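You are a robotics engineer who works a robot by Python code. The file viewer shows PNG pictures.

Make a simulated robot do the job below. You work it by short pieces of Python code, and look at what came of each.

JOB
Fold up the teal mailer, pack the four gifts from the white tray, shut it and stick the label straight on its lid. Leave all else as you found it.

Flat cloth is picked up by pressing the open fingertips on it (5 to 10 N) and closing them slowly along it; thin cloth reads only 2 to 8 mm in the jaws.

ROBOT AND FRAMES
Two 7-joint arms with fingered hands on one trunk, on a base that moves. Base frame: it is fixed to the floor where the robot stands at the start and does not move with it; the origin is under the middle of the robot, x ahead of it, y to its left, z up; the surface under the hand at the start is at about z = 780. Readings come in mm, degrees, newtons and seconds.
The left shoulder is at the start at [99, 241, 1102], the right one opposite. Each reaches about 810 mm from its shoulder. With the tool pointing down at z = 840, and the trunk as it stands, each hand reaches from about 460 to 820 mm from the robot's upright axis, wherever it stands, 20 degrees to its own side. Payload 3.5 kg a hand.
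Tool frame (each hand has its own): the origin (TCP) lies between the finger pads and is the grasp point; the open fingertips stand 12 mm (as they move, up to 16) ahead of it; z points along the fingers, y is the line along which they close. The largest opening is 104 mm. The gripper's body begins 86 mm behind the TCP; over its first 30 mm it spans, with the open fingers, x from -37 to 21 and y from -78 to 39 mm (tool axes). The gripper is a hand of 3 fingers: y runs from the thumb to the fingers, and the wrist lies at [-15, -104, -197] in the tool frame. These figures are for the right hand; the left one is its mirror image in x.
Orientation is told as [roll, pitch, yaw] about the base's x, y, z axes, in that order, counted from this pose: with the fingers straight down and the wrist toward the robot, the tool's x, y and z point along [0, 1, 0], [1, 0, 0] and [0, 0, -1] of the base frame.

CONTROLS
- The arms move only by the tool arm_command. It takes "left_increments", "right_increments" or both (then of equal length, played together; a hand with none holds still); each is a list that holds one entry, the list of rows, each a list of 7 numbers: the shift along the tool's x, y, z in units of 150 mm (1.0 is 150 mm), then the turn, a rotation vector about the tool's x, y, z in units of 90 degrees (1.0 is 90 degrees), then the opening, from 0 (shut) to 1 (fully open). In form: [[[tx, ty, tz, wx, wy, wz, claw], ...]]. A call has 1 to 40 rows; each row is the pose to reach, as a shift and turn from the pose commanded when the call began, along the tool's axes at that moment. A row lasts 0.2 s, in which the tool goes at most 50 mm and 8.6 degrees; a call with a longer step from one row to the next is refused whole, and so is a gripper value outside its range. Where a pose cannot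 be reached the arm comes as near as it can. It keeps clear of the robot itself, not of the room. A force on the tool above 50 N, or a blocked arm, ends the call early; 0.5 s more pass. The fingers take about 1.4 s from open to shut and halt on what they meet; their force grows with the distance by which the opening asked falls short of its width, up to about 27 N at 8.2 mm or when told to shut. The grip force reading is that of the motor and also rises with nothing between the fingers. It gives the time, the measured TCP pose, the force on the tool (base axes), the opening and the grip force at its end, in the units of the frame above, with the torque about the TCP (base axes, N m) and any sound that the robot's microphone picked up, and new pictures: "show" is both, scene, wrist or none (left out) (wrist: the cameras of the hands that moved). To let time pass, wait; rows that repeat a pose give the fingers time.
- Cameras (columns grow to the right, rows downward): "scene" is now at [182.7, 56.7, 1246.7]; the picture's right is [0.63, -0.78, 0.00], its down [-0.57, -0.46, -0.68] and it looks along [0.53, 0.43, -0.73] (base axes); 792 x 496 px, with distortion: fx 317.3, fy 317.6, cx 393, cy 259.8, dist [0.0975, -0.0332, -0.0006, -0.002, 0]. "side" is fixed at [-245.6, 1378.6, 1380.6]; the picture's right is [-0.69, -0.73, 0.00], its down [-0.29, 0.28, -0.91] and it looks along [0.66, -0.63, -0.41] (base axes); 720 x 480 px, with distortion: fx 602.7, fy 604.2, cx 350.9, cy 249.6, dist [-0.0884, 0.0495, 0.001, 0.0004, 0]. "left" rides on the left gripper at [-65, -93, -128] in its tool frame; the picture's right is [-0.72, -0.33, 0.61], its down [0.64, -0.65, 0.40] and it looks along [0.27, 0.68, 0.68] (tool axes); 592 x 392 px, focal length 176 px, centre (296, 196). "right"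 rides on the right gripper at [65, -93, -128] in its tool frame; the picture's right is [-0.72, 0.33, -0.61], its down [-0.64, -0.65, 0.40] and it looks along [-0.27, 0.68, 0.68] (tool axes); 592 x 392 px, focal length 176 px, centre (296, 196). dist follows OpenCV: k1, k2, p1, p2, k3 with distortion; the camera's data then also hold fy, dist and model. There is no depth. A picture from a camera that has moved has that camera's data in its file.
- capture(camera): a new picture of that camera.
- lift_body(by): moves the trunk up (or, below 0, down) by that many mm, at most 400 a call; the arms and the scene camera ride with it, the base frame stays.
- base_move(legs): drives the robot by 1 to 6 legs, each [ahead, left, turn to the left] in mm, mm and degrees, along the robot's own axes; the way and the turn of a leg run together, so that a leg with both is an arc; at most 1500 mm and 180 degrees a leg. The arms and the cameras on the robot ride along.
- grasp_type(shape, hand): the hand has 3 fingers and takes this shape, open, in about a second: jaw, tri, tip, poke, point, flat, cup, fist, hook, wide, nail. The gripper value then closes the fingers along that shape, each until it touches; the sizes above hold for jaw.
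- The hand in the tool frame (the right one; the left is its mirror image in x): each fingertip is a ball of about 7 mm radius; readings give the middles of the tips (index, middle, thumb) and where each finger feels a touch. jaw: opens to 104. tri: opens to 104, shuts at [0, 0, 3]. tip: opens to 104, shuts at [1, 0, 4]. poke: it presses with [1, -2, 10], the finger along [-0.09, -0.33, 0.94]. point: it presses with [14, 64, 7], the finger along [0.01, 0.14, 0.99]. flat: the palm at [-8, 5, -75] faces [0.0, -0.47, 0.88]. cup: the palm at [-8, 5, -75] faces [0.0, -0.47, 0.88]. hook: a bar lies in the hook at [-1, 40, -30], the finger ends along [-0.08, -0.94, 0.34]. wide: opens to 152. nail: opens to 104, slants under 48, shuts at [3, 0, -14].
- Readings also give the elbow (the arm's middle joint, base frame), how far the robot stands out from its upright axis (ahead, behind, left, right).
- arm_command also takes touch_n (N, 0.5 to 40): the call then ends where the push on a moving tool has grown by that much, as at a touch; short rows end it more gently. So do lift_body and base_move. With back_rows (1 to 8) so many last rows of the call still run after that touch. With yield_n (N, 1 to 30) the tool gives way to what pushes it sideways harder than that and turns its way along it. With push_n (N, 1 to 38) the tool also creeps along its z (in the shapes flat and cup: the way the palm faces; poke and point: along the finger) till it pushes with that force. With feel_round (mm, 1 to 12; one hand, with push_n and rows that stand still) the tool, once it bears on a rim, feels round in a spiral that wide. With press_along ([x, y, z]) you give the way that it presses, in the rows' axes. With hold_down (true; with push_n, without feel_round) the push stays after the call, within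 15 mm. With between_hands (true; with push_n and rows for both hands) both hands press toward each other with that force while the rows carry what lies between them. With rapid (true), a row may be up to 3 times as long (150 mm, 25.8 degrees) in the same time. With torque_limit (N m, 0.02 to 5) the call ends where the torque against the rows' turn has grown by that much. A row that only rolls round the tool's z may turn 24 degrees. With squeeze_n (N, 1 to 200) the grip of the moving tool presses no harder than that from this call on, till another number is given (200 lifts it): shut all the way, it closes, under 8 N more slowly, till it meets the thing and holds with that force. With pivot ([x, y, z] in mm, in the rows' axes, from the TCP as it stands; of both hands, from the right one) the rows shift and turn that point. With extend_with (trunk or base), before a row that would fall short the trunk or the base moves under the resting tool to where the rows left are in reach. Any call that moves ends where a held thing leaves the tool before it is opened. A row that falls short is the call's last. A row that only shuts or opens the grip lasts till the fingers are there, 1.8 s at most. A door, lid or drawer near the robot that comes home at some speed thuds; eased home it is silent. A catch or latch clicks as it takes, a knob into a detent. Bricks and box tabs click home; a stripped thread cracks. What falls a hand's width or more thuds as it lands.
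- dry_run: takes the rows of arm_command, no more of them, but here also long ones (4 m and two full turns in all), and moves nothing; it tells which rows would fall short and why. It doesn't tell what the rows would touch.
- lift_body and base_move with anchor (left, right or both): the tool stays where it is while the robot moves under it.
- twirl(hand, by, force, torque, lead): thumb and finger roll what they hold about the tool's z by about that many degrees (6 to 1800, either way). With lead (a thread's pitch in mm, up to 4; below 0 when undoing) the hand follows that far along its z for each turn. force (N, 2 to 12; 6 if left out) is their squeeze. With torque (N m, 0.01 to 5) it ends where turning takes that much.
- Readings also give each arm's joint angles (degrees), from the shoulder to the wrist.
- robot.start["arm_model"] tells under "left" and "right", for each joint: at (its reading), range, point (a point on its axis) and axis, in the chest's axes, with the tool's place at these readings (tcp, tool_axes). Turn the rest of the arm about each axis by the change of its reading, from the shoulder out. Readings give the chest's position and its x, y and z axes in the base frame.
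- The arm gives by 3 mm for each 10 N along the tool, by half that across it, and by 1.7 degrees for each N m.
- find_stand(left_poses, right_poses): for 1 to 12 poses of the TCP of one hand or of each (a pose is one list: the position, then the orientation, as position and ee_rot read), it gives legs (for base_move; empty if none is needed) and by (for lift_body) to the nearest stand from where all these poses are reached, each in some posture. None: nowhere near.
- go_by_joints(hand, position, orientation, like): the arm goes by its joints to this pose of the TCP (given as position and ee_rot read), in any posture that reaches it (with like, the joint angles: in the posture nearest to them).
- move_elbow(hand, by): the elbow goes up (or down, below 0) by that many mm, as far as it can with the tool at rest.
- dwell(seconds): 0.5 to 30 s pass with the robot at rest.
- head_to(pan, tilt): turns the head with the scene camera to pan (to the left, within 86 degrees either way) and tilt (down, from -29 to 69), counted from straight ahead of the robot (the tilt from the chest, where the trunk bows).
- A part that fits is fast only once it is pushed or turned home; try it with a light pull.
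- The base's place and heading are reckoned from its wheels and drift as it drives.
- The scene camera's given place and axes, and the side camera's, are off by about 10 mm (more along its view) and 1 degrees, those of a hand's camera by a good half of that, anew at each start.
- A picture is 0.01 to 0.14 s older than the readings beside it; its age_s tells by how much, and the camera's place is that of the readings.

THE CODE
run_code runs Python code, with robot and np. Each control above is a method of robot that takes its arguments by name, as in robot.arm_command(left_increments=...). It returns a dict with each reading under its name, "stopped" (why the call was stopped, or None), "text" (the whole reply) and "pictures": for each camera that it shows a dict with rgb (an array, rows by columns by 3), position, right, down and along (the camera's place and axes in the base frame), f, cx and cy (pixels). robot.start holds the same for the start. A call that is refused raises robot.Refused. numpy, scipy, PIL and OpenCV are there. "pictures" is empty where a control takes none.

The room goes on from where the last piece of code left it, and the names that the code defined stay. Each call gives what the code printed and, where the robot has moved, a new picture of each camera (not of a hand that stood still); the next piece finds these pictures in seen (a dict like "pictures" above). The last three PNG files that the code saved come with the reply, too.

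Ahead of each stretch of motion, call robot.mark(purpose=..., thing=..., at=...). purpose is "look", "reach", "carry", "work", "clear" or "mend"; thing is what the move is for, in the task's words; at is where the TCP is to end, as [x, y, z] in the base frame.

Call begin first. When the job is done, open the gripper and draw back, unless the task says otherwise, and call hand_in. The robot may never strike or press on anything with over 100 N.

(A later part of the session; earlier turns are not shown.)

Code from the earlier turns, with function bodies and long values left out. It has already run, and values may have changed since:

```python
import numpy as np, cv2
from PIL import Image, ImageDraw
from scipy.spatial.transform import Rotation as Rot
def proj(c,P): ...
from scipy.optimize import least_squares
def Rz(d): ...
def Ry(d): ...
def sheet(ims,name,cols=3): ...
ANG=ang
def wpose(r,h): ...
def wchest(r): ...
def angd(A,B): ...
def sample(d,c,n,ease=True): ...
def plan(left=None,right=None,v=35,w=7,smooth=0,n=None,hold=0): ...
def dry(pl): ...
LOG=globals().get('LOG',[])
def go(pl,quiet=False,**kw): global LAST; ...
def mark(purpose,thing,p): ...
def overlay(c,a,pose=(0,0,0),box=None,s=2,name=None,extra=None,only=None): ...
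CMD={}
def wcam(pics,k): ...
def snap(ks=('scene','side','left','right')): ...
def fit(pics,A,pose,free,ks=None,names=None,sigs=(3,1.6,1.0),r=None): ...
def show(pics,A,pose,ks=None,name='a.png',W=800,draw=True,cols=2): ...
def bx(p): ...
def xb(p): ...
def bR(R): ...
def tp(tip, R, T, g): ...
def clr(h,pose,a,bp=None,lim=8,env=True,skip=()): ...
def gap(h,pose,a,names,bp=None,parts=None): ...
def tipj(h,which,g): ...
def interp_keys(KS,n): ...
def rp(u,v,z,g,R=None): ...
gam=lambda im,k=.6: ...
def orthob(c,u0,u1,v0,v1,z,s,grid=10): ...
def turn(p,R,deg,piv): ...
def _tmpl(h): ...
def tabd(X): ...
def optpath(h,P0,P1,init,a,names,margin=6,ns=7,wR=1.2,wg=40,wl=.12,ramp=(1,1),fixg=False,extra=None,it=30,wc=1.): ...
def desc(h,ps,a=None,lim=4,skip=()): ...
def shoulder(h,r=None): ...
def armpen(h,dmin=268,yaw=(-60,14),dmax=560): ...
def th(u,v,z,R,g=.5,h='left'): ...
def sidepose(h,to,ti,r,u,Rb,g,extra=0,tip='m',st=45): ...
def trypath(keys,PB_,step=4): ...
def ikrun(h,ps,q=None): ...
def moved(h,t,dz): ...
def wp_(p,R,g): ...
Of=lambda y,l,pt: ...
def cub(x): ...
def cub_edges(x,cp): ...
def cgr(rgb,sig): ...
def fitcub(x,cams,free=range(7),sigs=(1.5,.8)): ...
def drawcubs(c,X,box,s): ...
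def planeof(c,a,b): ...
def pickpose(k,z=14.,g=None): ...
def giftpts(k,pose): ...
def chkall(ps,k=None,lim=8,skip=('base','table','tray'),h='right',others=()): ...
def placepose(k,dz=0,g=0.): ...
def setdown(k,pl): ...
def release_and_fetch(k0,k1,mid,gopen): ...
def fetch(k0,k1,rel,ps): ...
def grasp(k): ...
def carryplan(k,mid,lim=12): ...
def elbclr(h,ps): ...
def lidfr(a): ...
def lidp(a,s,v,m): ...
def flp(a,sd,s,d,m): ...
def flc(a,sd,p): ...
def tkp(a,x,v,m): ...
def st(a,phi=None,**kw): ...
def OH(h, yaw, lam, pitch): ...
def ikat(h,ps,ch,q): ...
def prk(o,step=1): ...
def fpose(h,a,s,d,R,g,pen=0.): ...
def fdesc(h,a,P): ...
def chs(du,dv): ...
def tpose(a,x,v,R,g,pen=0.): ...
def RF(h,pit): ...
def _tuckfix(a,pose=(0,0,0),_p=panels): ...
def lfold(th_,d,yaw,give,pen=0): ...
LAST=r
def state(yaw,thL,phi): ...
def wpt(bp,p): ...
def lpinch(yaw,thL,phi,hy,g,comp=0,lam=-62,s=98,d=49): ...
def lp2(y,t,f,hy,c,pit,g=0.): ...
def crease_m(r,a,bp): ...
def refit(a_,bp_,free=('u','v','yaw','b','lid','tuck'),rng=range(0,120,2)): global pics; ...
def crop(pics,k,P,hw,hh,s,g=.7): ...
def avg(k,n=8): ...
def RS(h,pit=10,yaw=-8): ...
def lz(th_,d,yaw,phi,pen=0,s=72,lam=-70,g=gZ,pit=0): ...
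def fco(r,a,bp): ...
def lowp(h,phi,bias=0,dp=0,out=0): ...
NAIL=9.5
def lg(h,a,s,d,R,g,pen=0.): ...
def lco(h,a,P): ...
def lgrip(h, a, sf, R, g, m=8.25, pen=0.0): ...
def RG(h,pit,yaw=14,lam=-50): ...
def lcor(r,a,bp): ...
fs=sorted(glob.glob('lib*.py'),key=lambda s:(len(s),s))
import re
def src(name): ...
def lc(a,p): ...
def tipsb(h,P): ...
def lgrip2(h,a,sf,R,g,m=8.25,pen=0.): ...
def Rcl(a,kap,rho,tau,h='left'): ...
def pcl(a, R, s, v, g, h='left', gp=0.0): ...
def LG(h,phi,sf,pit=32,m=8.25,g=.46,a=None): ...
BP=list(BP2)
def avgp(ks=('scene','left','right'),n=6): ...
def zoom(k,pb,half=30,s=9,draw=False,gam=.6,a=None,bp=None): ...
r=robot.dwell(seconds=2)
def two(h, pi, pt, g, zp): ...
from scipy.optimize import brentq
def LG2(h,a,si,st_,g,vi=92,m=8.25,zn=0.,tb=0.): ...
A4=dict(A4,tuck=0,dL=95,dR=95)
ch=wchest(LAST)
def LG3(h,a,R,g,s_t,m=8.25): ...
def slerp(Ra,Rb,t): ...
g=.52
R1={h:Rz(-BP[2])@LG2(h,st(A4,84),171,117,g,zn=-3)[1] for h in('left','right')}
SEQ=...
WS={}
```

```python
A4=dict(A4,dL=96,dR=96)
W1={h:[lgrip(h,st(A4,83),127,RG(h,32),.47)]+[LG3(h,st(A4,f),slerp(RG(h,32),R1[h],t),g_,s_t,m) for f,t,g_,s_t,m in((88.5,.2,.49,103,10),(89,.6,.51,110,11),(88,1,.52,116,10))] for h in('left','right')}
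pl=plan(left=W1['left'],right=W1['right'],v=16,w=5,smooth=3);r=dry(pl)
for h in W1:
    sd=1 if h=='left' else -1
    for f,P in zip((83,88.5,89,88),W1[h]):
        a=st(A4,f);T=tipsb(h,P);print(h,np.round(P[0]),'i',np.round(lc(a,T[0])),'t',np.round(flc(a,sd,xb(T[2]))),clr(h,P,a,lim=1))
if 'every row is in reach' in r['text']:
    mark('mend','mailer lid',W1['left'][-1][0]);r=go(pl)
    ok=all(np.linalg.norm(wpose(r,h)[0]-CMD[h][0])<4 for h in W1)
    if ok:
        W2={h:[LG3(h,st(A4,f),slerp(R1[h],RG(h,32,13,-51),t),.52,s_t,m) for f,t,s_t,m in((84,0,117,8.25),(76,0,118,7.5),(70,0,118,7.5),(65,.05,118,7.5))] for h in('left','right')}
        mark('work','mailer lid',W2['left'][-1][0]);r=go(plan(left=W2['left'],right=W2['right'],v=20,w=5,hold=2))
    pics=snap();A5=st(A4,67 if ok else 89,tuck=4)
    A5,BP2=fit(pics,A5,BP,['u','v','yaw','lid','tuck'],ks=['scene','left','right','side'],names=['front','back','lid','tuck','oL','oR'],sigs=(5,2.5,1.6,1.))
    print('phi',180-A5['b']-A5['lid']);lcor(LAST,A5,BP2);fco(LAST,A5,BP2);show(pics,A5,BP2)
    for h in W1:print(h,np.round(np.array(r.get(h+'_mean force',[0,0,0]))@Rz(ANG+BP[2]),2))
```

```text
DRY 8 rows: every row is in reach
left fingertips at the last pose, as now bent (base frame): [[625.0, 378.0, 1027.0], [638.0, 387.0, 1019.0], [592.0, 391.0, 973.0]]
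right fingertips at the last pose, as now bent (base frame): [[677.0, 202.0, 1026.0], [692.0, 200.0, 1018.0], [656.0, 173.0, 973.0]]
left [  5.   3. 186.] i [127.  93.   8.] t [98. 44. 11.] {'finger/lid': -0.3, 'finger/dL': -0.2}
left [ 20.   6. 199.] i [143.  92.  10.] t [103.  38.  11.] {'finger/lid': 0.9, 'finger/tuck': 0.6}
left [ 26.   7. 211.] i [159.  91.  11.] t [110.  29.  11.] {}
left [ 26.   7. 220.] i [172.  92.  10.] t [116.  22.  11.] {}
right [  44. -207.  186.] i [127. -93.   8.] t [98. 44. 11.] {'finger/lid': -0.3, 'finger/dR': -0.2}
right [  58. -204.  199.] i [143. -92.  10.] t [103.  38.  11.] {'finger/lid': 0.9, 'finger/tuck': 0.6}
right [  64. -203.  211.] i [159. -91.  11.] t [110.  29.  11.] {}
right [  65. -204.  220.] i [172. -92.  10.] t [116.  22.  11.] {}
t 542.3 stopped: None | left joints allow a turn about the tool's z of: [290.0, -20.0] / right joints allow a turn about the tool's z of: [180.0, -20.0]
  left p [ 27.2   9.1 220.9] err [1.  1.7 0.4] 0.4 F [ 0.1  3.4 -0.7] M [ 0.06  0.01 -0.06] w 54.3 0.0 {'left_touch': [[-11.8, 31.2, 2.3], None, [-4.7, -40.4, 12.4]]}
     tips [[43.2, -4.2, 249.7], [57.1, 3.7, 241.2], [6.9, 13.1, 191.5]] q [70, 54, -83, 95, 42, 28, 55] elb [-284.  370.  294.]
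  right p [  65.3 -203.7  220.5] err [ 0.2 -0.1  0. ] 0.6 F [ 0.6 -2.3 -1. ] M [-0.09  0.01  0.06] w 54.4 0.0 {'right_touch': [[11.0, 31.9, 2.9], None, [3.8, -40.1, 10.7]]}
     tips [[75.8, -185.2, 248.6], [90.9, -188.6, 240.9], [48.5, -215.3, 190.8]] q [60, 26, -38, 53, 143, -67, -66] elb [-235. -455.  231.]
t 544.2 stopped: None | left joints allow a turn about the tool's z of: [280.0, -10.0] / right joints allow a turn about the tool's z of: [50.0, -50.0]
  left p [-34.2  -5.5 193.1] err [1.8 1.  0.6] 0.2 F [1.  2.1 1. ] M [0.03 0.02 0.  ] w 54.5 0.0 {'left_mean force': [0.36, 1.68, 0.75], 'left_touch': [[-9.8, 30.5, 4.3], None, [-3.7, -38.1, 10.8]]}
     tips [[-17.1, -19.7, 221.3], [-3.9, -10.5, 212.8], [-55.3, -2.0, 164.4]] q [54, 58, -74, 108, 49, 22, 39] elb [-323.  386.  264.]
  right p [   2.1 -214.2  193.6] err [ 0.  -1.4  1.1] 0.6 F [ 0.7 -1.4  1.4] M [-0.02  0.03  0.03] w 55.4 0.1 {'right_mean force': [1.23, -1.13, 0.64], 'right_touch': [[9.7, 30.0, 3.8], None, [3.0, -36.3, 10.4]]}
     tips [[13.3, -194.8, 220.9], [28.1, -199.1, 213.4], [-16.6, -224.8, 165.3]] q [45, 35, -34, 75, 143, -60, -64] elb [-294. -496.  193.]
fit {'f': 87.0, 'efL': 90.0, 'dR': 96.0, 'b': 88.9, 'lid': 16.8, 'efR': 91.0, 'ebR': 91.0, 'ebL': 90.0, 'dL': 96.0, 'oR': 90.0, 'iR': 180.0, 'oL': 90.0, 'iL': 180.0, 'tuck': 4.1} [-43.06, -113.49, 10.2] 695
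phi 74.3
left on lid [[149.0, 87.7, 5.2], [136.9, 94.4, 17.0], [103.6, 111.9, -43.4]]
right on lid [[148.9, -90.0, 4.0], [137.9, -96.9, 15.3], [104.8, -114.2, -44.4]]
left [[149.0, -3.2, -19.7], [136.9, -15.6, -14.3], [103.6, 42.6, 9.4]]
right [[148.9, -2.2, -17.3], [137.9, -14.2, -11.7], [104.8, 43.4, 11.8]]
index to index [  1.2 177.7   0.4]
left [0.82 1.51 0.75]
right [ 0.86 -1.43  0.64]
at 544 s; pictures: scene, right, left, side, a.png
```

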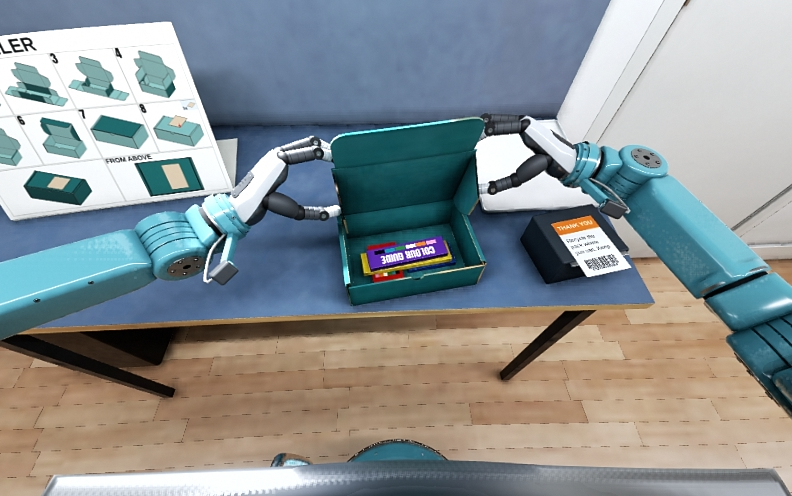

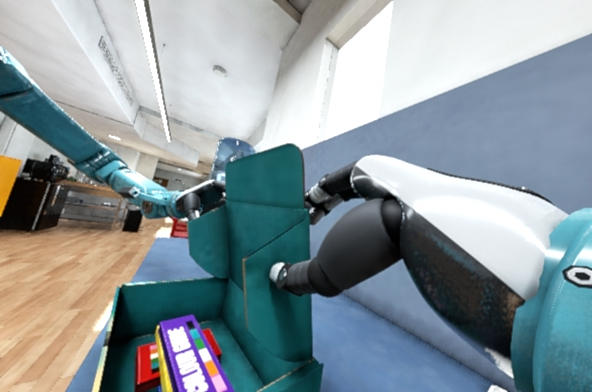

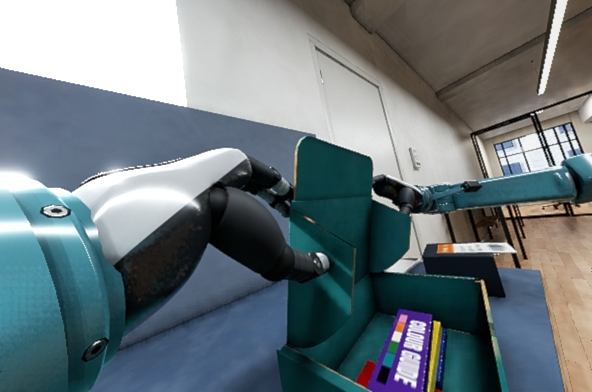

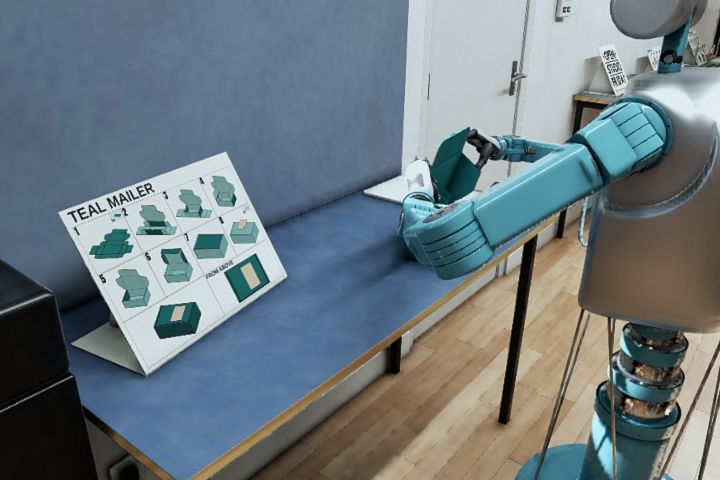

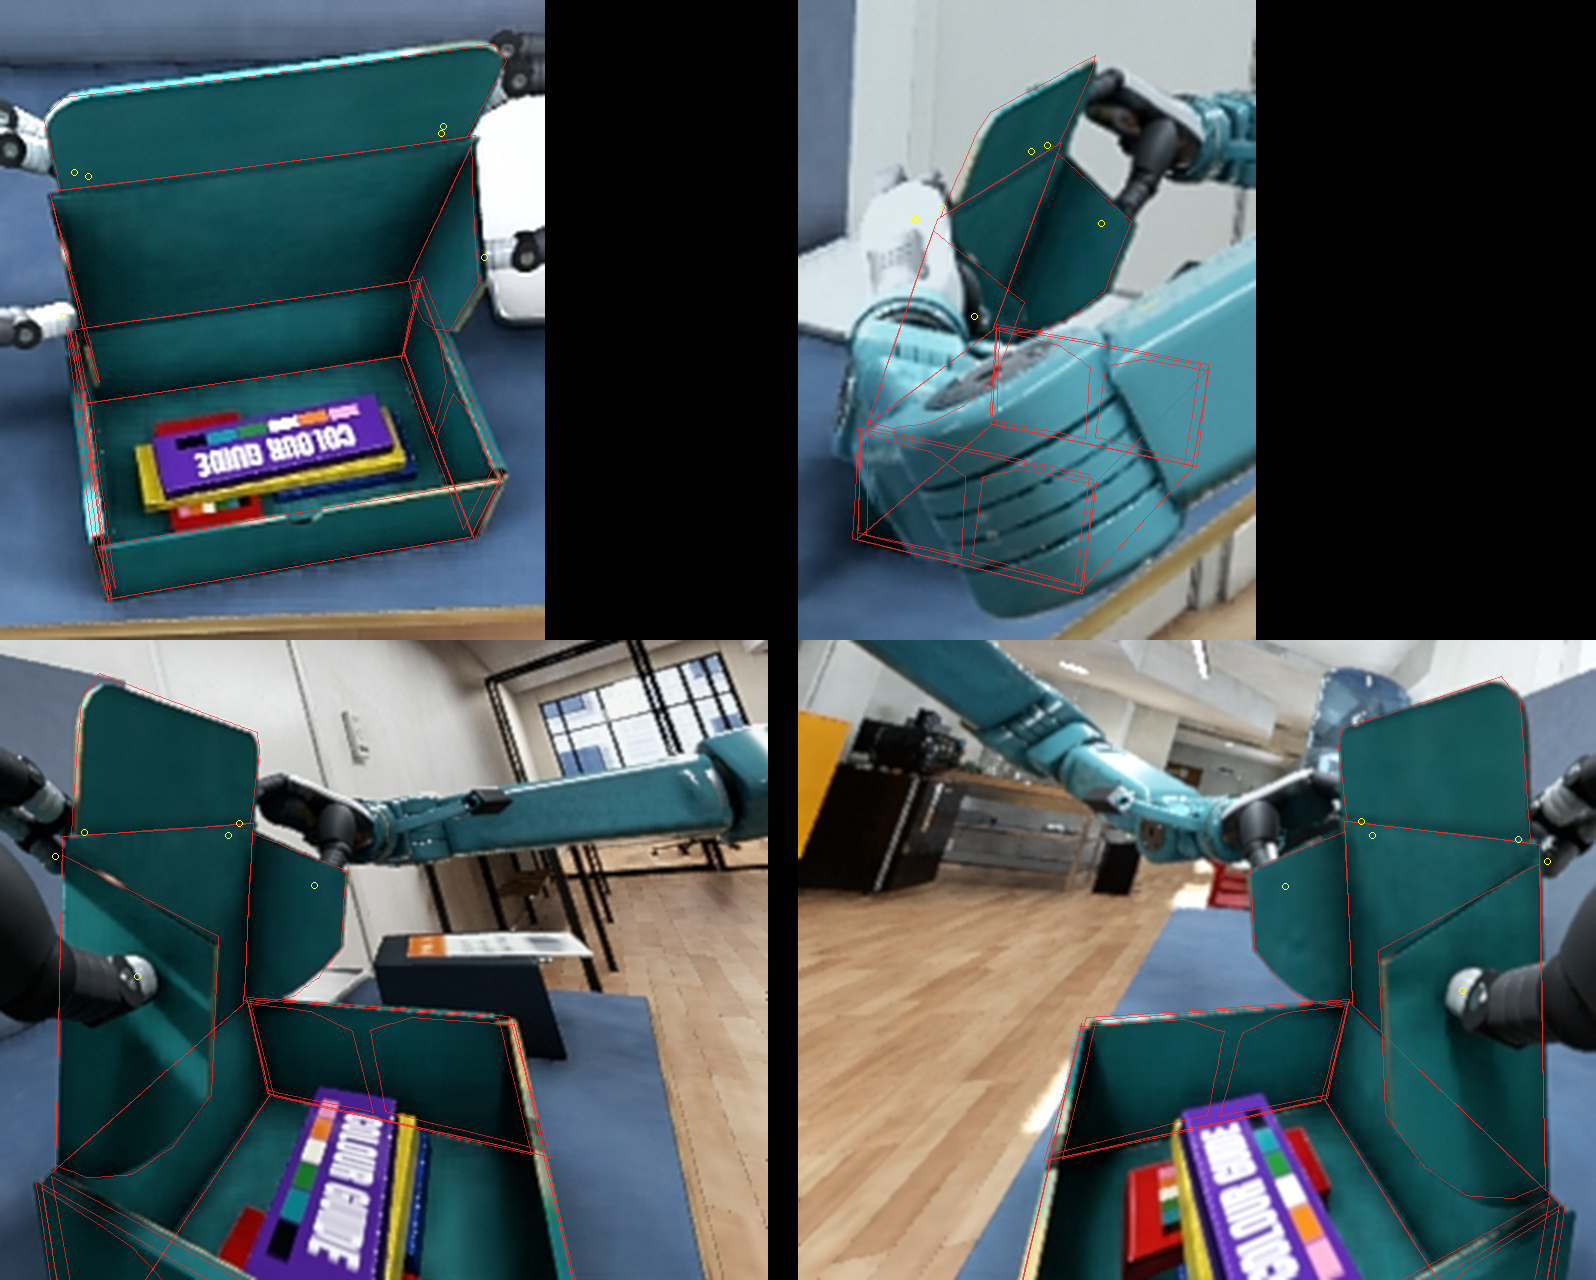

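```python
BP=list(BP2);pics=avgp(('scene','left','right','side'),4)
for ks in (['left'],['right'],['scene'],['scene','left','right']):
    fit(pics,dict(A5,lid=18,tuck=2),BP,['u','lid','tuck'] if len(ks)==1 else ['u','v','yaw','b','lid','tuck'],ks=ks,names=['front','back','lid','tuck','oL','oR','dL','dR'],sigs=(2,1.2,.8))
print(LAST['left_fingertips'],LAST['right_fingertips'])
for f in fs:
    t=open(f).read()
    for m in re.finditer(r'^def (_sph_jaw|spheres|envd|PD)\(.*?(?=^\S)',t+'\nX',re.S|re.M):print('#',f,'\n',m.group(0))
ims=[]
for k in('left','right'):
    c=wcam(pics,k);c=dict(c,rgb=(255*(c['rgb']/255.)**.65).astype(np.uint8));ims.append(overlay(c,None,BP,(170,100,420,360),3))
sheet(ims,'a.png',2)
```

```text
fit {'f': 87.0, 'efL': 90.0, 'dR': 96.0, 'b': 88.9, 'lid': 17.7, 'efR': 91.0, 'ebR': 91.0, 'ebL': 90.0, 'dL': 96.0, 'oR': 90.0, 'iR': 180.0, 'oL': 90.0, 'iL': 180.0, 'tuck': 1.5} [-39.81, -113.49, 10.2] 257
fit {'f': 87.0, 'efL': 90.0, 'dR': 96.0, 'b': 88.9, 'lid': 17.3, 'efR': 91.0, 'ebR': 91.0, 'ebL': 90.0, 'dL': 96.0, 'oR': 90.0, 'iR': 180.0, 'oL': 90.0, 'iL': 180.0, 'tuck': 5.0} [-39.76, -113.49, 10.2] 227
fit {'f': 87.0, 'efL': 90.0, 'dR': 96.0, 'b': 88.9, 'lid': 17.2, 'efR': 91.0, 'ebR': 91.0, 'ebL': 90.0, 'dL': 96.0, 'oR': 90.0, 'iR': 180.0, 'oL': 90.0, 'iL': 180.0, 'tuck': 0.9} [-46.59, -113.49, 10.2] 359
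fit {'f': 87.0, 'efL': 90.0, 'dR': 96.0, 'b': 90.0, 'lid': 16.3, 'efR': 91.0, 'ebR': 91.0, 'ebL': 90.0, 'dL': 96.0, 'oR': 90.0, 'iR': 180.0, 'oL': 90.0, 'iL': 180.0, 'tuck': 2.7} [-39.56, -115.0, 10.09] 779
[[-6.2, 35.0, 5.1], [11.9, 34.3, 4.1], [-1.4, -35.6, 3.3]] [[5.8, 34.4, 5.3], [-11.3, 34.0, 3.6], [1.6, -35.3, 3.5]]
# lib5.py 
 def spheres(h,p,R,g):
    m=1 if h=='right' else -1;y=7.5+52*g;o=[]
    def seg(a,b,ra,rb,n,nm):
        for t in np.linspace(0,1,n):o.append((np.array(a)*(1-t)+np.array(b)*t,ra*(1-t)+rb*t,nm))
    kn=(0,-(22+0.45*y),-42)
    seg((0,-y,3),kn,7.5,11,6,'thumb');seg(kn,(0,-28,-85),12,17,4,'thumbbase')
    for x in (6,-11):
        pip=(x,22+.68*y,-33+(y-59)*-.05);seg((x,y,4),pip,7,8,5,'finger');seg(pip,(x*1.4,35,-72),8,10,4,'fingerbase')
    seg((-4,30,-80),(-8,-45,-120),20,26,6,'palm');o.append((np.array([-15,-58,-148.]),35,'collar'));o.append((np.array([-15,-104,-197.]),50,'wrist'));o.append((np.array([68,-97,-132.]),22,'cam'))
    return [(np.asarray(p)+R@(c*np.array([m,1,1])),r,n) for c,r,n in o]

# lib9.py 
 def spheres(h,p,R,g):
    if SHAPE[h]!='nail' or g>.55: return _sph_jaw(h,p,R,g)
    m=1 if h=='right' else -1;d=52*(g-.35);o=[]
    def seg(a,b,ra,rb,n,nm):
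        for t in np.linspace(0,1,n):o.append((np.array(a)*(1-t)+np.array(b)*t,ra*(1-t)+rb*t,nm))
    seg((1.5,-26.2-d,-14.7),(1,-44-d,-17),8,8.5,3,'thumb');seg((1,-44-d,-17),(0,-45-d*.6,-48),8.5,11,4,'thumbprox');seg((0,-45-d*.6,-48),(0,-28,-85),13,17,4,'thumbbase')
    seg((1,24+d,-14.6),(1,35+d,-19),7,7,2,'finger');seg((1,35+d,-19),(3,46+d*.7,-36),7.5,8.5,3,'fingerprox');seg((3,46+d*.7,-36),(8,35,-72),8.5,10,4,'fingerbase')
    seg((-8,-4,-47),(-9,8,-38),7,8,2,'middle');seg((-9,8,-38),(-12,28,-38),8,8,3,'middle');seg((-12,28,-38),(-15,35,-72),8,10,4,'fingerbase')
    seg((-4,30,-80),(-8,-45,-120),20,26,6,'palm');o.append((np.array([-15,-58,-148.]),35,'collar'));o.append((np.array([-15,-104,-197.]),50,'wrist'));o.append((np.array([68,-97,-132.]),22,'cam'))
    return [(np.asarray(p)+R@(c*np.array([m,1,1])),r,n) for c,r,n in o]


# lib12.py 
 def envd(c,r):
    o={}
    o['disp']=np.hypot(poly2(DISP,c[:2]),max(c[2]-76,0))-r
    o['label']=np.hypot(poly2(LABQ,c[:2]),c[2]-74)-r
    o['tray']=np.hypot(poly2(TRAY,c[:2]),max(c[2]-22,0))-r
    o['table']=np.hypot(max(edge_u(c[1])-c[0],0),max(c[2],0))-r
    return o

# lib12.py 
 def PD(P,X):
    n=np.cross(P[1]-P[0],P[2]-P[1]);n/=np.linalg.norm(n);d=(X-P[0])@n;q=X-d[:,None]*n
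    E=np.roll(P,-1,0)-P;sg=np.cross(E[None],q[:,None]-P[None])@n
    ins=(sg>=0).all(1)|(sg<=0).all(1)
    t=np.clip(((X[:,None]-P[None])*E[None]).sum(2)/(E*E).sum(1),0,1)
    return np.where(ins,abs(d),np.linalg.norm(P[None]+E[None]*t[...,None]-X[:,None],axis=2).min(1))

# lib14.py 
 def _sph_jaw(h,p,R,g):
    m=1 if h=='right' else -1;y=7.3+52*g;o=[]
    def seg(a,b,ra,rb,n,nm):
        for t in np.linspace(0,1,n):o.append((np.array(a)*(1-t)+np.array(b)*t,ra*(1-t)+rb*t,nm))
    kn=(0,-(22+0.45*y),-42)
    seg((0,-y-.5,2.5),kn,7.5,11,6,'thumb');seg(kn,(0,-28,-85),13,17,4,'thumbbase')
    for x,pip in ((6,(7,22+.5*y,-35)),(-11,(-12,26+.67*y,-33))):
        seg((x,y,4),pip,7,8.7,5,'finger');seg(pip,(x*1.4,35,-72),8.7,10,4,'fingerbase')
    seg((-4,30,-80),(-8,-45,-120),20,26,6,'palm');o.append((np.array([-15,-58,-148.]),35,'collar'));o.append((np.array([-15,-104,-197.]),50,'wrist'));o.append((np.array([68,-97,-132.]),22,'cam'))
    return [(np.asarray(p)+R@(c*np.array([m,1,1])),r,n) for c,r,n in o]
at 544 s; pictures: a.png
```

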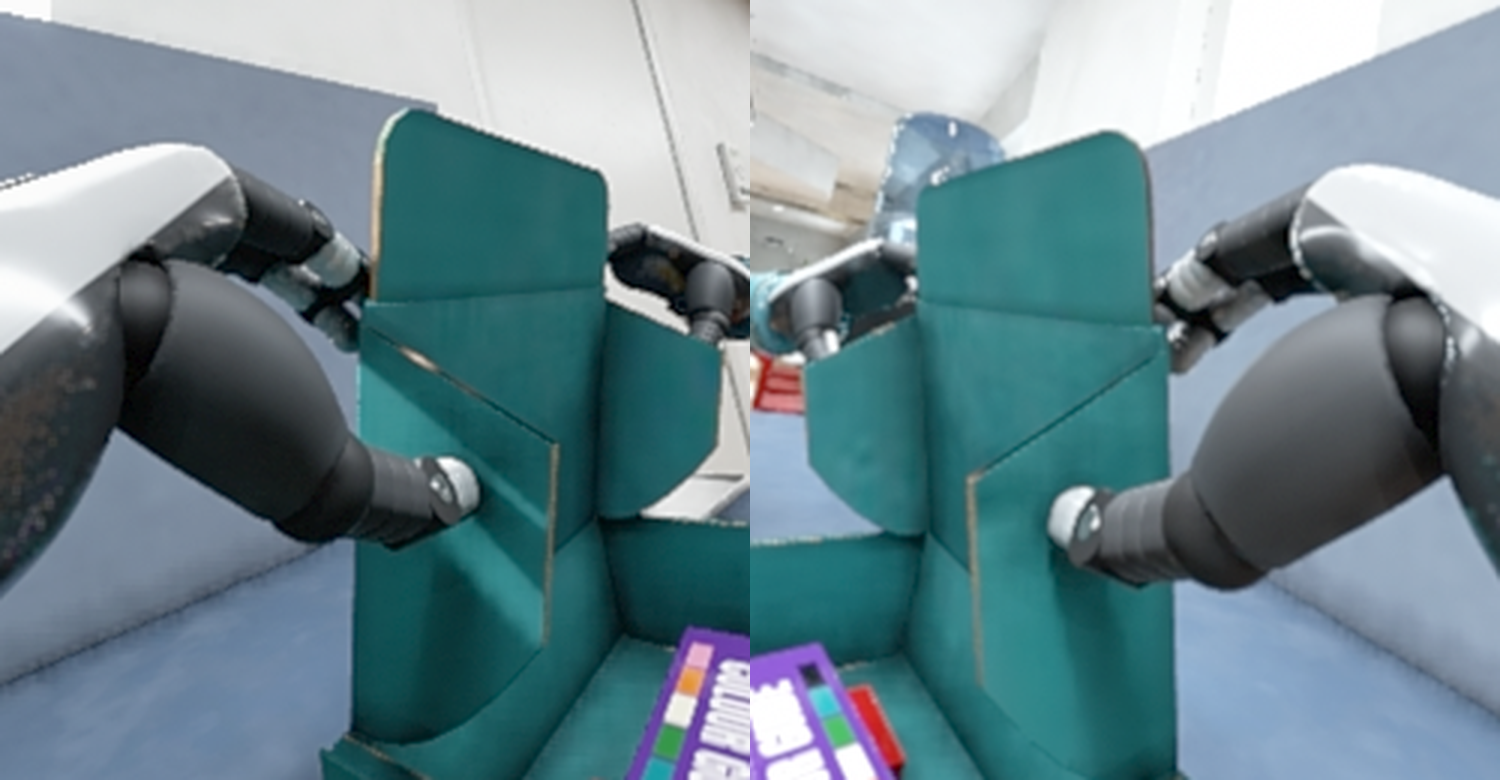

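```python
BP=[-42.0,-114.0,10.15];A5=dict(A5,b=89.3,dL=95,dR=95)
TL=67.5
def fing(h,g,w='i'):
    m=1 if h=='right' else -1;y=7.3+52*g
    a_,b_=((6,y,4),(7,22+.5*y,-35)) if w=='i' else ((-11,y,4),(-12,26+.67*y,-33))
    return np.array(a_)*[m,1,1],np.array(b_)*[m,1,1]
def hookinfo(h,a,p,R,g,w='i'):
    # box frame p,R: gap of finger shaft to tuck's top edge, distance behind ball, v of contact, normal angle psi
    H,S_,N=lidfr(a);E=tkp(a,TL,0,0);t0,t1=fing(h,g,w);t0=p+R@t0;t1=p+R@t1;e=(t1-t0);L=np.linalg.norm(e);e/=L
    n=np.cross(e,[0,1,0]);n/=np.linalg.norm(n);n*=np.sign(n@(N-S_))
    e2=e*[1,0,1];l=((E-t0)*[1,0,1])@e2/(e2@e2);c=t0+l*e
    return (E-c)@n-(7+1.7*l/L)-.8,l,c[1],np.degrees(np.arctan2(n@N,-n@S_))
def hook(h,a,s_t,d,psi,l0,vc,R0_,g0=.95,gfix=None,gp=0.):
    sd=1 if h=='left' else -1
    def mk(x):
        R=R0_@Rot.from_rotvec(x[:3]).as_matrix();g=gfix or x[5];p=flp(a,sd,x[3],x[4],1.25+NAIL)-R@tipj(h,'t',g);return p,R,g
    def f(x):
        p,R,g=mk(x);ga,l,v,ps=hookinfo(h,a,p,R,g)
        return [10*(ga-gp),l-l0,(v*sd-vc)*.5,(ps-psi)*.5,(x[3]-s_t)*.7,(x[4]-d)*.4,max(g-.97,0)*500,(x[5]-g0)*1]
    s=least_squares(f,np.r_[0,0,0,s_t,d,g0]);p,R,g=mk(s.x);return (bx(p),bR(R),g)
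def hk(h,a,P):
    sd=1 if h=='left' else -1;T=tipsb(h,P);p,R=xb(P[0]),Rz(-BP[2])@P[1]
    return 'hook',np.round(hookinfo(h,a,p,R,P[2]),1),'mid',np.round(hookinfo(h,a,p,R,P[2],'m')),'i',np.round(lc(a,T[0])),'t',np.round(flc(a,sd,xb(T[2]))),'g',round(P[2],2),'z',np.round(R[:,2],2),clr(h,P,a,lim=3)
ch=wchest(LAST)
for h in('left','right'):
    sd=1 if h=='left' else -1;Rr=two(h,np.array([20,68*sd,300.]),np.array([-11,116*sd,200.]),.95,[.56,-.67*sd,-.48]);Rr=Rz(-BP[2])@Rr[1];ps=[]
    for phi,tk in((88,0),(74,7),(60,9),(47,9)):
        a=st(A5,phi,tuck=tk);P=hook(h,a,120,30 if tk==0 else 36,50,10,80,Ry(-(88-phi))@Rr);ps.append(P);print(h,phi,*hk(h,a,P),'turn',round(angd(P[1],CMD[h][1])))
    prk(ikat(h,ps,ch,np.array(LAST[h+'_joint angles'])))
```

```text
left 88 hook [-0. 10. 80. 50.] mid [16.  9. 83. 83.] i [219.  71.   9.] t [120.  30.  11.] g 0.96 z [ 0.19 -0.88 -0.44] {'finger/tuck': -1.7, 'thumb/dL': 2.0} turn 13
left 74 hook [ 0. 10. 80. 50.] mid [16.  9. 84. 83.] i [218.  71.   1.] t [120.  36.  11.] g 0.95 z [ 0.29 -0.88 -0.38] {'finger/tuck': -1.5, 'thumb/dL': 2.0} turn 27
left 60 hook [ 0. 10. 80. 50.] mid [16.  9. 84. 82.] i [218.  71.  -2.] t [120.  36.  11.] g 0.94 z [ 0.38 -0.88 -0.29] {'finger/tuck': -1.5, 'thumb/dL': 2.0} turn 42
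left 47 hook [ 0. 10. 80. 50.] mid [16.  9. 84. 82.] i [218.  71.  -2.] t [120.  36.  11.] g 0.94 z [ 0.44 -0.88 -0.2 ] {'finger/tuck': -1.5, 'thumb/dL': 2.0} turn 55
0 [67, 56, -77, 105, 42, 21, 42] 0.0 elb [-296, 381, 293] wr [-95, 194, 239] 191 table
1 [53, 58, -69, 113, 41, 24, 21] 0.0 elb [-325, 387, 266] wr [-138, 186, 213] 165 table
2 [45, 58, -67, 115, 35, 32, 6] 0.0 elb [-343, 387, 248] wr [-168, 180, 179] 132 table
3 [40, 57, -68, 113, 28, 39, -6] 0.0 elb [-354, 383, 232] wr [-187, 177, 143] 98 table
right 88 hook [ -0.  10. -80.  50.] mid [ 16.   9. -83.  83.] i [219. -71.   9.] t [120.  30.  11.] g 0.96 z [ 0.19  0.88 -0.44] {'finger/tuck': -1.7, 'thumb/dR': 2.1} turn 13
right 74 hook [  0.  10. -80.  50.] mid [ 16.   9. -84.  83.] i [218. -71.   1.] t [120.  36.  11.] g 0.95 z [ 0.29  0.88 -0.38] {'finger/tuck': -1.5, 'thumb/dR': 2.1} turn 27
right 60 hook [  0.  10. -80.  50.] mid [ 16.   9. -84.  82.] i [218. -71.  -2.] t [120.  36.  11.] g 0.94 z [ 0.38  0.88 -0.29] {'finger/tuck': -1.5, 'thumb/dR': 2.0} turn 43
right 47 hook [  0.  10. -80.  50.] mid [ 16.   9. -84.  82.] i [218. -71.  -2.] t [120.  36.  11.] g 0.94 z [ 0.44  0.88 -0.2 ] {'finger/tuck': -1.5, 'thumb/dR': 2.1, 'wrist/disp': 17.6, 'wrist/label': 19.6} turn 55
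0 [54, 31, -33, 70, 141, -62, -70] 0.0 elb [-259, -476, 216] wr [15, -421, 239] 106 label
1 [42, 33, -26, 81, 142, -64, -85] 0.0 elb [-300, -488, 184] wr [-28, -428, 213] 82 label
2 [33, 31, -20, 85, 143, -70, -102] 0.0 elb [-333, -484, 160] wr [-58, -433, 179] 54 disp
3 [27, 29, -16, 84, 144, -78, -118] 0.0 elb [-354, -476, 144] wr [-77, -437, 143] 19 disp
at 544 s; pictures: none, as the robot has not moved
```

```python
def rect(c,F,xr,yr,s=4,gam=.65,grid=10):
    xs=np.arange(xr[0],xr[1],1/s);ys=np.arange(yr[1],yr[0],-1/s);o=F(0,0);ex=F(1,0)-o;ey=F(0,1)-o
    P=o+xs[None,:,None]*ex+ys[:,None,None]*ey;uv=np.nan_to_num(proj(c,P),nan=-9).astype(np.float32)
    im=cv2.remap((255*(c['rgb']/255.)**gam).astype(np.uint8),uv[...,0],uv[...,1],cv2.INTER_CUBIC);I=Image.fromarray(im);D=ImageDraw.Draw(I,'RGBA')
    for x in range(int(np.ceil(xr[0]/grid))*grid,xr[1],grid):D.line([((x-xr[0])*s,0),((x-xr[0])*s,I.height)],fill=(255,255,0,50));D.text(((x-xr[0])*s+1,1),str(x),fill=(255,0,0,255))
    for y in range(int(np.ceil(yr[0]/grid))*grid,yr[1],grid):D.line([(0,(yr[1]-y)*s),(I.width,(yr[1]-y)*s)],fill=(255,255,0,50));D.text((1,(yr[1]-y)*s),str(y),fill=(255,0,0,255))
    return I
import cv2
a=dict(A5,lid=17,tuck=2.5);ims=[]
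for k,bp in(('left',[-39.8,-114.5,10.1]),('right',[-39.8,-114.5,10.1]),('scene',[-46.5,-114.5,10.1])):
    ims.append(rect(wcam(pics,k),lambda x,y:wpt(bp,tkp(a,y,-x,-1.2)),(-125,125),(-20,85),5))
sheet(ims,'a.png',1)
```

```text
at 544 s; pictures: a.png
```

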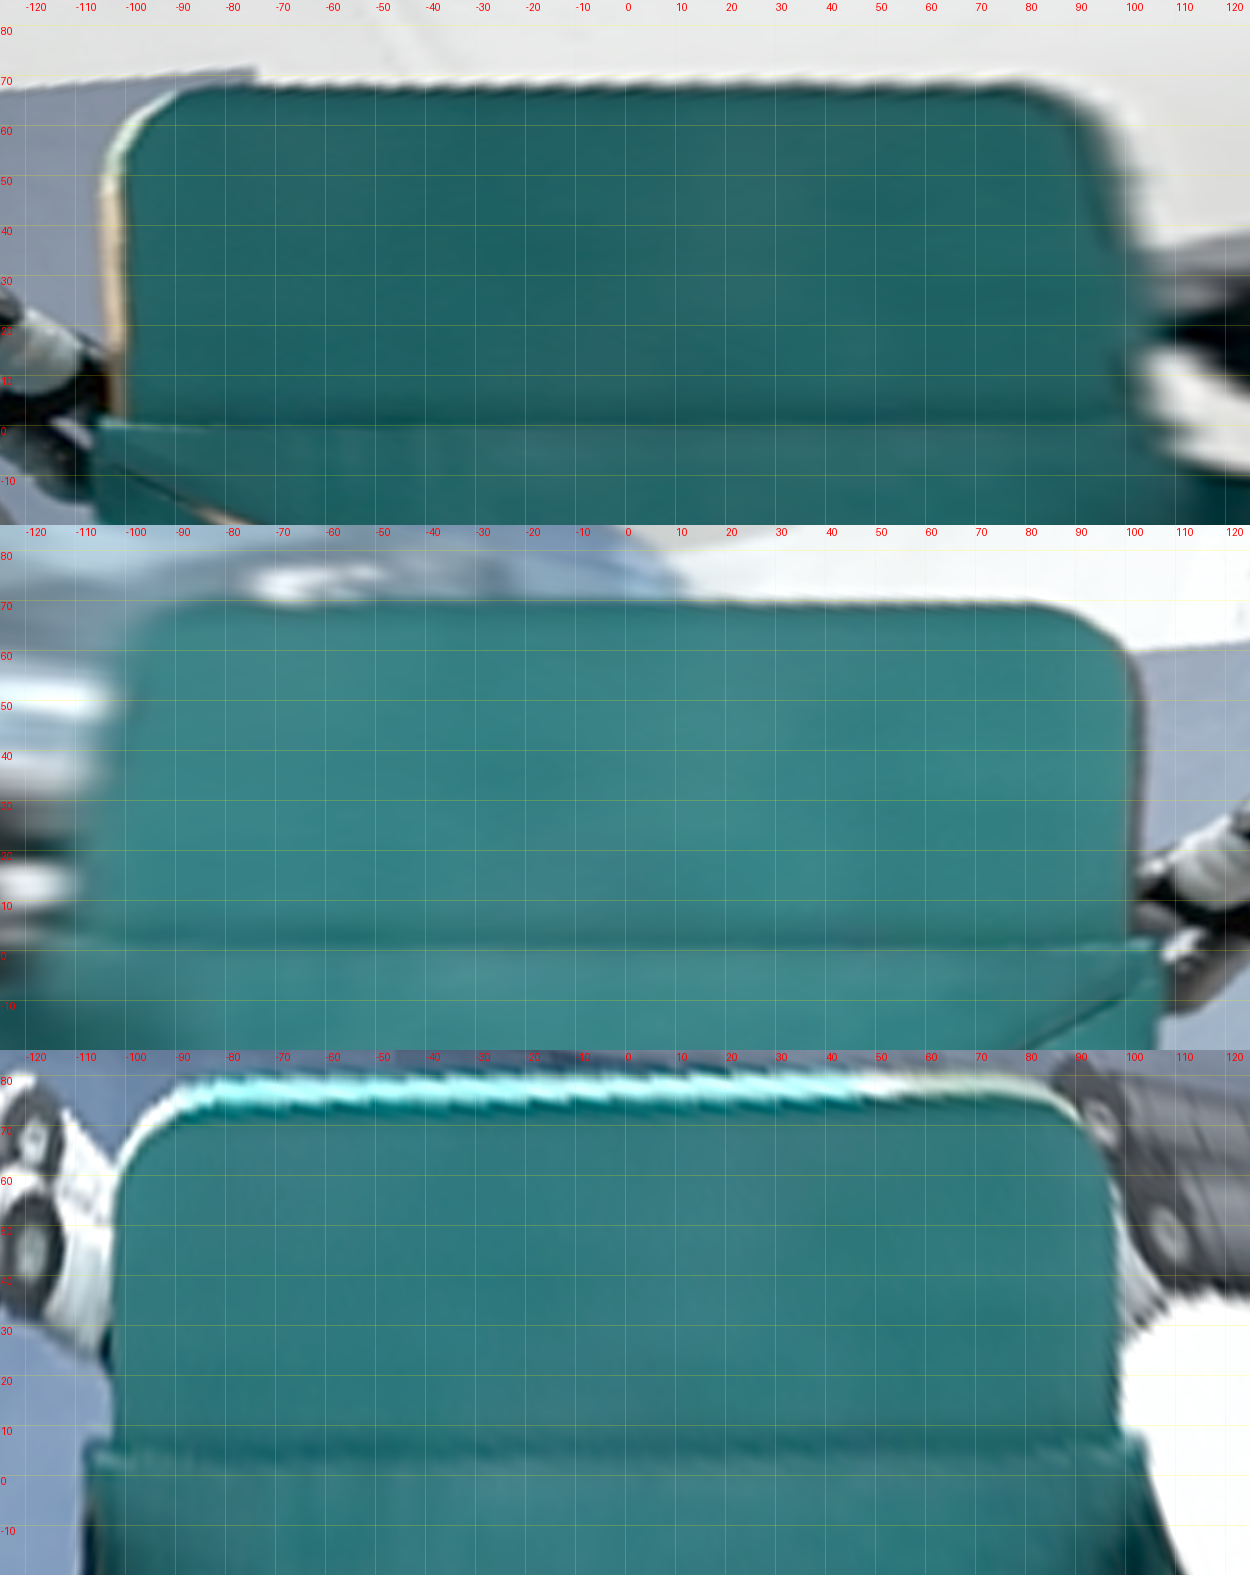

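```python
TL=68.5;BP=[-41.0,-114.3,10.15]
h='left';Rr=Rz(-BP[2])@two(h,np.array([20,62,300.]),np.array([-11,116,200.]),1,[.56,-.67,-.48])[1]
HS=((88.5,0,120,24,36),(80,5,120,30,36),(74,7,121,33,37),(66,9,121,37,39),(56,10,121,42,42),(46,10,120,47,45));HP=[]
for phi,tk,s_t,d,psi in HS:
    a=st(A5,phi,tuck=tk);P=hook(h,a,s_t,d,psi,20,78,Ry(-(88-phi))@Rr,gfix=1.);HP.append(P);print(phi,*hk(h,a,P),'turn',round(angd(P[1],CMD[h][1])))
prk(ikat(h,HP,ch,np.array(LAST[h+'_joint angles'])))
print('current',*hk(h,st(A5,73.5),CMD[h]))
# right: follows without pushing
RP=[];h='right'
for phi,t,s_t,m in((88.5,.45,110,13),(80,.55,110,13),(74,.6,110,13),(66,.7,110,13),(56,.85,110,12),(46,1,110,11)):
    a=st(A5,phi);P=LG3(h,a,slerp(R1[h],RG(h,32,13,-51),t),.52,s_t,m);T=tipsb(h,P);RP.append(P)
    print(phi,'i',np.round(lc(a,T[0])),'m',np.round(lc(a,T[1])),'t',np.round(flc(a,-1,xb(T[2]))),clr(h,P,a,lim=2))
prk(ikat(h,RP,ch,np.array(LAST[h+'_joint angles'])))
a=st(A5,45)
for kap,rho,tau in((30,10,3),(40,10,3),(40,16,3),(48,12,3)):
    R=Rcl(a,kap,rho,tau,'right');g=.67;P=pcl(a,R,102,-100,g,'right');T=tipsb('right',P)
    print((kap,rho,tau),'turn',round(angd(bR(R),RP[-1][1])),[np.round(lc(a,t)).tolist() for t in T],'tz',round(T[2][2]),clr('right',P,a,lim=6))
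    prk(ikat('right',[P],ch,np.array([48,54,-58,98,140,-22,-46.])))
```

```text
88.5 hook [ 0.  20.1 77.  35.9] mid [16. 20. 85. 62.] i [217.  62.  16.] t [119.  25.  11.] g 1.0 z [ 0.47 -0.7  -0.55] {'finger/tuck': -1.2, 'thumb/dL': 2.0} turn 28
80 hook [ 0.  20.1 76.8 35.8] mid [16. 20. 85. 63.] i [217.  62.  10.] t [118.  31.  11.] g 1.0 z [ 0.54 -0.7  -0.47] {'finger/tuck': -1.1, 'thumb/dL': 2.0} turn 34
74 hook [ 0.  20.1 76.2 36.7] mid [16. 20. 84. 63.] i [216.  62.   7.] t [119.  35.  11.] g 1.0 z [ 0.58 -0.7  -0.42] {'finger/tuck': -1.0, 'thumb/dL': 2.0} turn 38
66 hook [ 0.  20.1 76.3 38.7] mid [17. 20. 84. 66.] i [216.  61.   5.] t [119.  39.  11.] g 1.0 z [ 0.61 -0.71 -0.35] {'finger/tuck': -0.9, 'thumb/dL': 2.1} turn 43
56 hook [ 0.  20.1 76.7 41.8] mid [17. 20. 83. 69.] i [215.  61.   3.] t [119.  44.  11.] g 1.0 z [ 0.62 -0.73 -0.27] {'finger/tuck': -0.9, 'thumb/dL': 2.0} turn 49
46 hook [ 0.  20.  77.8 45. ] mid [17. 19. 83. 74.] i [215.  62.   2.] t [120.  47.  11.] g 1.0 z [ 0.62 -0.76 -0.2 ] {'finger/tuck': -0.8, 'thumb/dL': 2.0} turn 55
0 [39, 46, -41, 119, 22, -13, 36] 0.0 elb [-330, 351, 208] wr [-139, 154, 265] 199 table
1 [28, 44, -35, 124, 14, -10, 31] 0.0 elb [-363, 342, 179] wr [-171, 148, 243] 186 table
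2 [21, 42, -32, 126, 9, -6, 27] 0.0 elb [-386, 335, 165] wr [-191, 144, 226] 177 table
3 [15, 41, -31, 126, 4, 2, 22] 0.0 elb [-410, 332, 155] wr [-208, 144, 201] 159 table
4 [9, 40, -31, 124, 0, 12, 16] 0.0 elb [-435, 328, 148] wr [-225, 144, 169] 133 table
5 [6, 39, -32, 120, -4, 24, 11] 0.0 elb [-449, 326, 145] wr [-233, 148, 135] 105 table
current hook [  6.7 125.7 196.8  99.9] mid [ 42.  92. 163. 117.] i [149.  90.   4.] t [104.  43.  10.] g 0.52 z [ 0.11 -0.9  -0.41] {'finger/lid': -4.6, 'finger/tuck': -4.6, 'thumb/dL': 1.3}
88.5 i [159. -92.  13.] m [149. -99.  25.] t [110.  30.  11.] {}
80 i [149. -91.  13.] m [138. -99.  23.] t [110.  39.  11.] {}
74 i [143. -91.  13.] m [130. -99.  21.] t [110.  43.  11.] {}
66 i [132. -91.  13.] m [ 118. -100.   19.] t [110.  48.  11.] {}
56 i [116. -92.  12.] m [ 102. -101.   15.] t [110.  53.  11.] {}
46 i [100. -93.  11.] m [  86. -103.   10.] t [110.  54.  11.] {}
0 [52, 37, -40, 77, 137, -48, -51] 0.0 elb [-277, -504, 221] wr [-8, -425, 231] 104 disp
1 [48, 42, -41, 86, 136, -42, -47] 0.0 elb [-299, -525, 220] wr [-37, -426, 229] 104 disp
2 [45, 45, -41, 90, 136, -39, -46] 0.0 elb [-312, -535, 219] wr [-54, -427, 225] 100 disp
3 [42, 48, -42, 95, 134, -34, -44] 0.0 elb [-328, -548, 221] wr [-76, -427, 218] 94 disp
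4 [40, 52, -45, 100, 132, -28, -41] 0.0 elb [-343, -560, 227] wr [-98, -425, 208] 84 disp
5 [40, 54, -48, 103, 129, -23, -38] 0.0 elb [-349, -568, 233] wr [-113, -421, 198] 76 label
(30, 10, 3) turn 14 [[92.0, -92.0, 10.0], [77.0, -100.0, 8.0], [102.0, -100.0, -74.0]] tz 96 {'finger/lid': -0.6, 'thumb/dR': -1.2, 'finger/dR': 2.3, 'wrist/disp': 20.9, 'wrist/label': 13.1}
0 [27, 47, -39, 97, 150, -26, -60] 0.0 elb [-375, -542, 186] wr [-129, -418, 137] 15 label
(40, 10, 3) turn 11 [[91.0, -91.0, 10.0], [78.0, -102.0, 8.0], [102.0, -100.0, -74.0]] tz 96 {'finger/lid': -0.4, 'thumb/dR': -1.3, 'finger/dR': 1.4}
0 [29, 52, -44, 106, 141, -11, -54] 0.0 elb [-377, -560, 206] wr [-150, -404, 161] 42 label
(40, 16, 3) turn 11 [[83.0, -91.0, 8.0], [69.0, -102.0, 5.0], [102.0, -100.0, -74.0]] tz 96 {'finger/lid': -3.3, 'thumb/dR': -1.6, 'finger/dR': -0.9}
0 [38, 56, -55, 106, 142, -8, -46] 0.0 elb [-358, -571, 231] wr [-142, -404, 171] 50 label
(48, 12, 3) turn 13 [[88.0, -91.0, 9.0], [76.0, -103.0, 7.0], [102.0, -100.0, -74.0]] tz 96 {'finger/lid': -1.0, 'thumb/dR': -2.1, 'finger/dR': 0.1}
0 [44, 59, -64, 113, 140, 5, -49] 0.0 elb [-353, -581, 252] wr [-163, -389, 182] 67 label
at 544 s; pictures: none, as the robot has not moved
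```

```python
a88=st(A5,88.5,tuck=0)
def tw(h,a,si,vi,mi,s_t,g,zp):
    sd=1 if h=='left' else -1;pi=lidp(a,si,vi*sd,mi);L=np.linalg.norm(tipj(h,'i',g)-tipj(h,'t',g))
    d=brentq(lambda d:np.linalg.norm(pi-flp(a,sd,s_t,d,1.25+NAIL))-L,-mi,120);return two(h,pi,flp(a,sd,s_t,d,1.25+NAIL),g,zp)
T1=LG3('left',st(A5,83),R1['left'],.52,103,8.25)
T2=tw('left',a88,178,86,13,112,.62,[.05,-.9,-.4])
T3=tw('left',a88,224,74,17,121,.99,[.2,-.85,-.45])
T4=hook('left',a88,123,24,36,20,78,Rr,gfix=1.,gp=3.5)
for P in(T2,T3,T4):print(*hk('left',a88,P))
RR=lambda t:slerp(R1['right'],RG('right',32,13,-51),t)
U=[LG3('right',st(A5,83),RR(.08),.52,103,8.25),LG3('right',a88,RR(.2),.52,104,8.25),LG3('right',a88,RR(.35),.52,108,8.25),LG3('right',a88,RR(.45),.52,110,8.25)]
def together(L,R_,v=16,w=5,hold=0,smooth=0):
    # waypoints of both hands reached at the same time
    D={'left':[CMD['left']],'right':[CMD['right']]};c=[0.];prev={'left':CMD['left'],'right':CMD['right']}
    for l,r_ in zip(L,R_):
        n=40;T=0
        for h,b in(('left',l),('right',r_)):
            a_=prev[h];T=max(T,np.linalg.norm(b[0]-a_[0])/v,angd(a_[1],b[1])/w,abs(a_[2]-b[2])/.14,1e-3)
            D[h]+=[(a_[0]*(1-t)+b[0]*t,slerp(a_[1],b[1],t),a_[2]+(b[2]-a_[2])*t) for t in np.arange(1,n+1)/n];prev[h]=b
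        c+=list(c[-1]+T*np.arange(1,n+1)/n)
    c=np.array(c);n=int(np.ceil(c[-1]))+1;out={h:sample(D[h],c,n) for h in D}
    return {h:out[h]+[out[h][-1]]*hold for h in out}
pl=together([T1,T2,T3,T4],U)
for P,Q in zip(pl['left'],pl['right']):
    T=tipsb('left',P);print(np.round(lc(a88,T[0])),np.round(flc(a88,1,xb(T[2]))),round(gap('left',P,a88,['tuck','lid'],parts=['finger','fingerbase','palm']),1),round(P[2],2),np.round(flc(a88,-1,xb(tipsb('right',Q)[2]))))
r=dry(pl)
HL=[hook('left',st(A5,phi,tuck=tk),s_t,d,psi,20,78,Ry(-(88-phi))@Rr,gfix=1.) for phi,tk,s_t,d,psi in((86,1,120,25,36),(80,5,120,30,36),(74,7,121,33,37),(66,9,121,37,39))]
UL=[LG3('right',st(A5,phi),RR(t),.52,110,m) for phi,t,m in((86,.47,9.5),(80,.55,12),(74,.6,13),(66,.7,13))]
pl2=together([T1,T2,T3,T4]+HL,U+UL);r=dry(pl2)
```

```text
hook [ -1.1  85.6 160.9  86.3] mid [ 27.  60. 134. 103.] i [178.  86.  13.] t [112.  20.  11.] g 0.62 z [ 0.05 -0.91 -0.41] {'thumb/dL': 2.0}
hook [ 7.4 21.4 93.2 41.9] mid [24.  8. 86. 79.] i [224.  74.  17.] t [121.  22.  11.] g 0.99 z [ 0.22 -0.88 -0.42] {'thumb/dL': 2.0}
hook [ 3.5 20.  77.3 35.9] mid [20. 18. 84. 62.] i [220.  63.  18.] t [122.  25.  11.] g 1.0 z [ 0.48 -0.68 -0.55] {'finger/tuck': 2.3, 'thumb/dL': 2.0}
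[148.  91. -28.] [92. 61. 12.] 3.4 0.52 [92. 61. 12.]
[153.  91. -15.] [97. 47. 12.] -7.8 0.52 [97. 48. 12.]
[162.  90.  -2.] [103.  34.  11.] -6.5 0.55 [101.  37.  11.]
[174.  87.  10.] [110.  23.  11.] 0.1 0.6 [103.  31.  11.]
[189.  83.  14.] [114.  21.  11.] 3.4 0.71 [105.  30.  11.]
[205.  79.  16.] [118.  22.  11.] 3.0 0.84 [106.  31.  11.]
[222.  75.  17.] [121.  22.  11.] 5.1 0.97 [108.  32.  11.]
[223.  72.  17.] [121.  23.  11.] 5.5 0.99 [108.  33.  11.]
[222.  69.  17.] [121.  23.  11.] 4.6 0.99 [109.  33.  11.]
[221.  66.  17.] [122.  24.  11.] 3.6 1.0 [109.  34.  11.]
[220.  64.  18.] [122.  25.  11.] 2.7 1.0 [110.  34.  11.]
[220.  63.  18.] [122.  25.  11.] 2.3 1.0 [110.  35.  11.]
DRY 12 rows: every row is in reach
left fingertips at the last pose, as now bent (base frame): [[613.0, 353.0, 1056.0], [622.0, 367.0, 1054.0], [582.0, 377.0, 998.0]]
right fingertips at the last pose, as now bent (base frame): [[658.0, 197.0, 1014.0], [672.0, 192.0, 1006.0], [623.0, 163.0, 966.0]]
DRY 17 rows: every row is in reach
left fingertips at the last pose, as now bent (base frame): [[529.0, 327.0, 1033.0], [539.0, 341.0, 1036.0], [520.0, 358.0, 971.0]]
right fingertips at the last pose, as now bent (base frame): [[614.0, 184.0, 981.0], [627.0, 178.0, 972.0], [573.0, 150.0, 937.0]]
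at 544 s; pictures: scene, side
```

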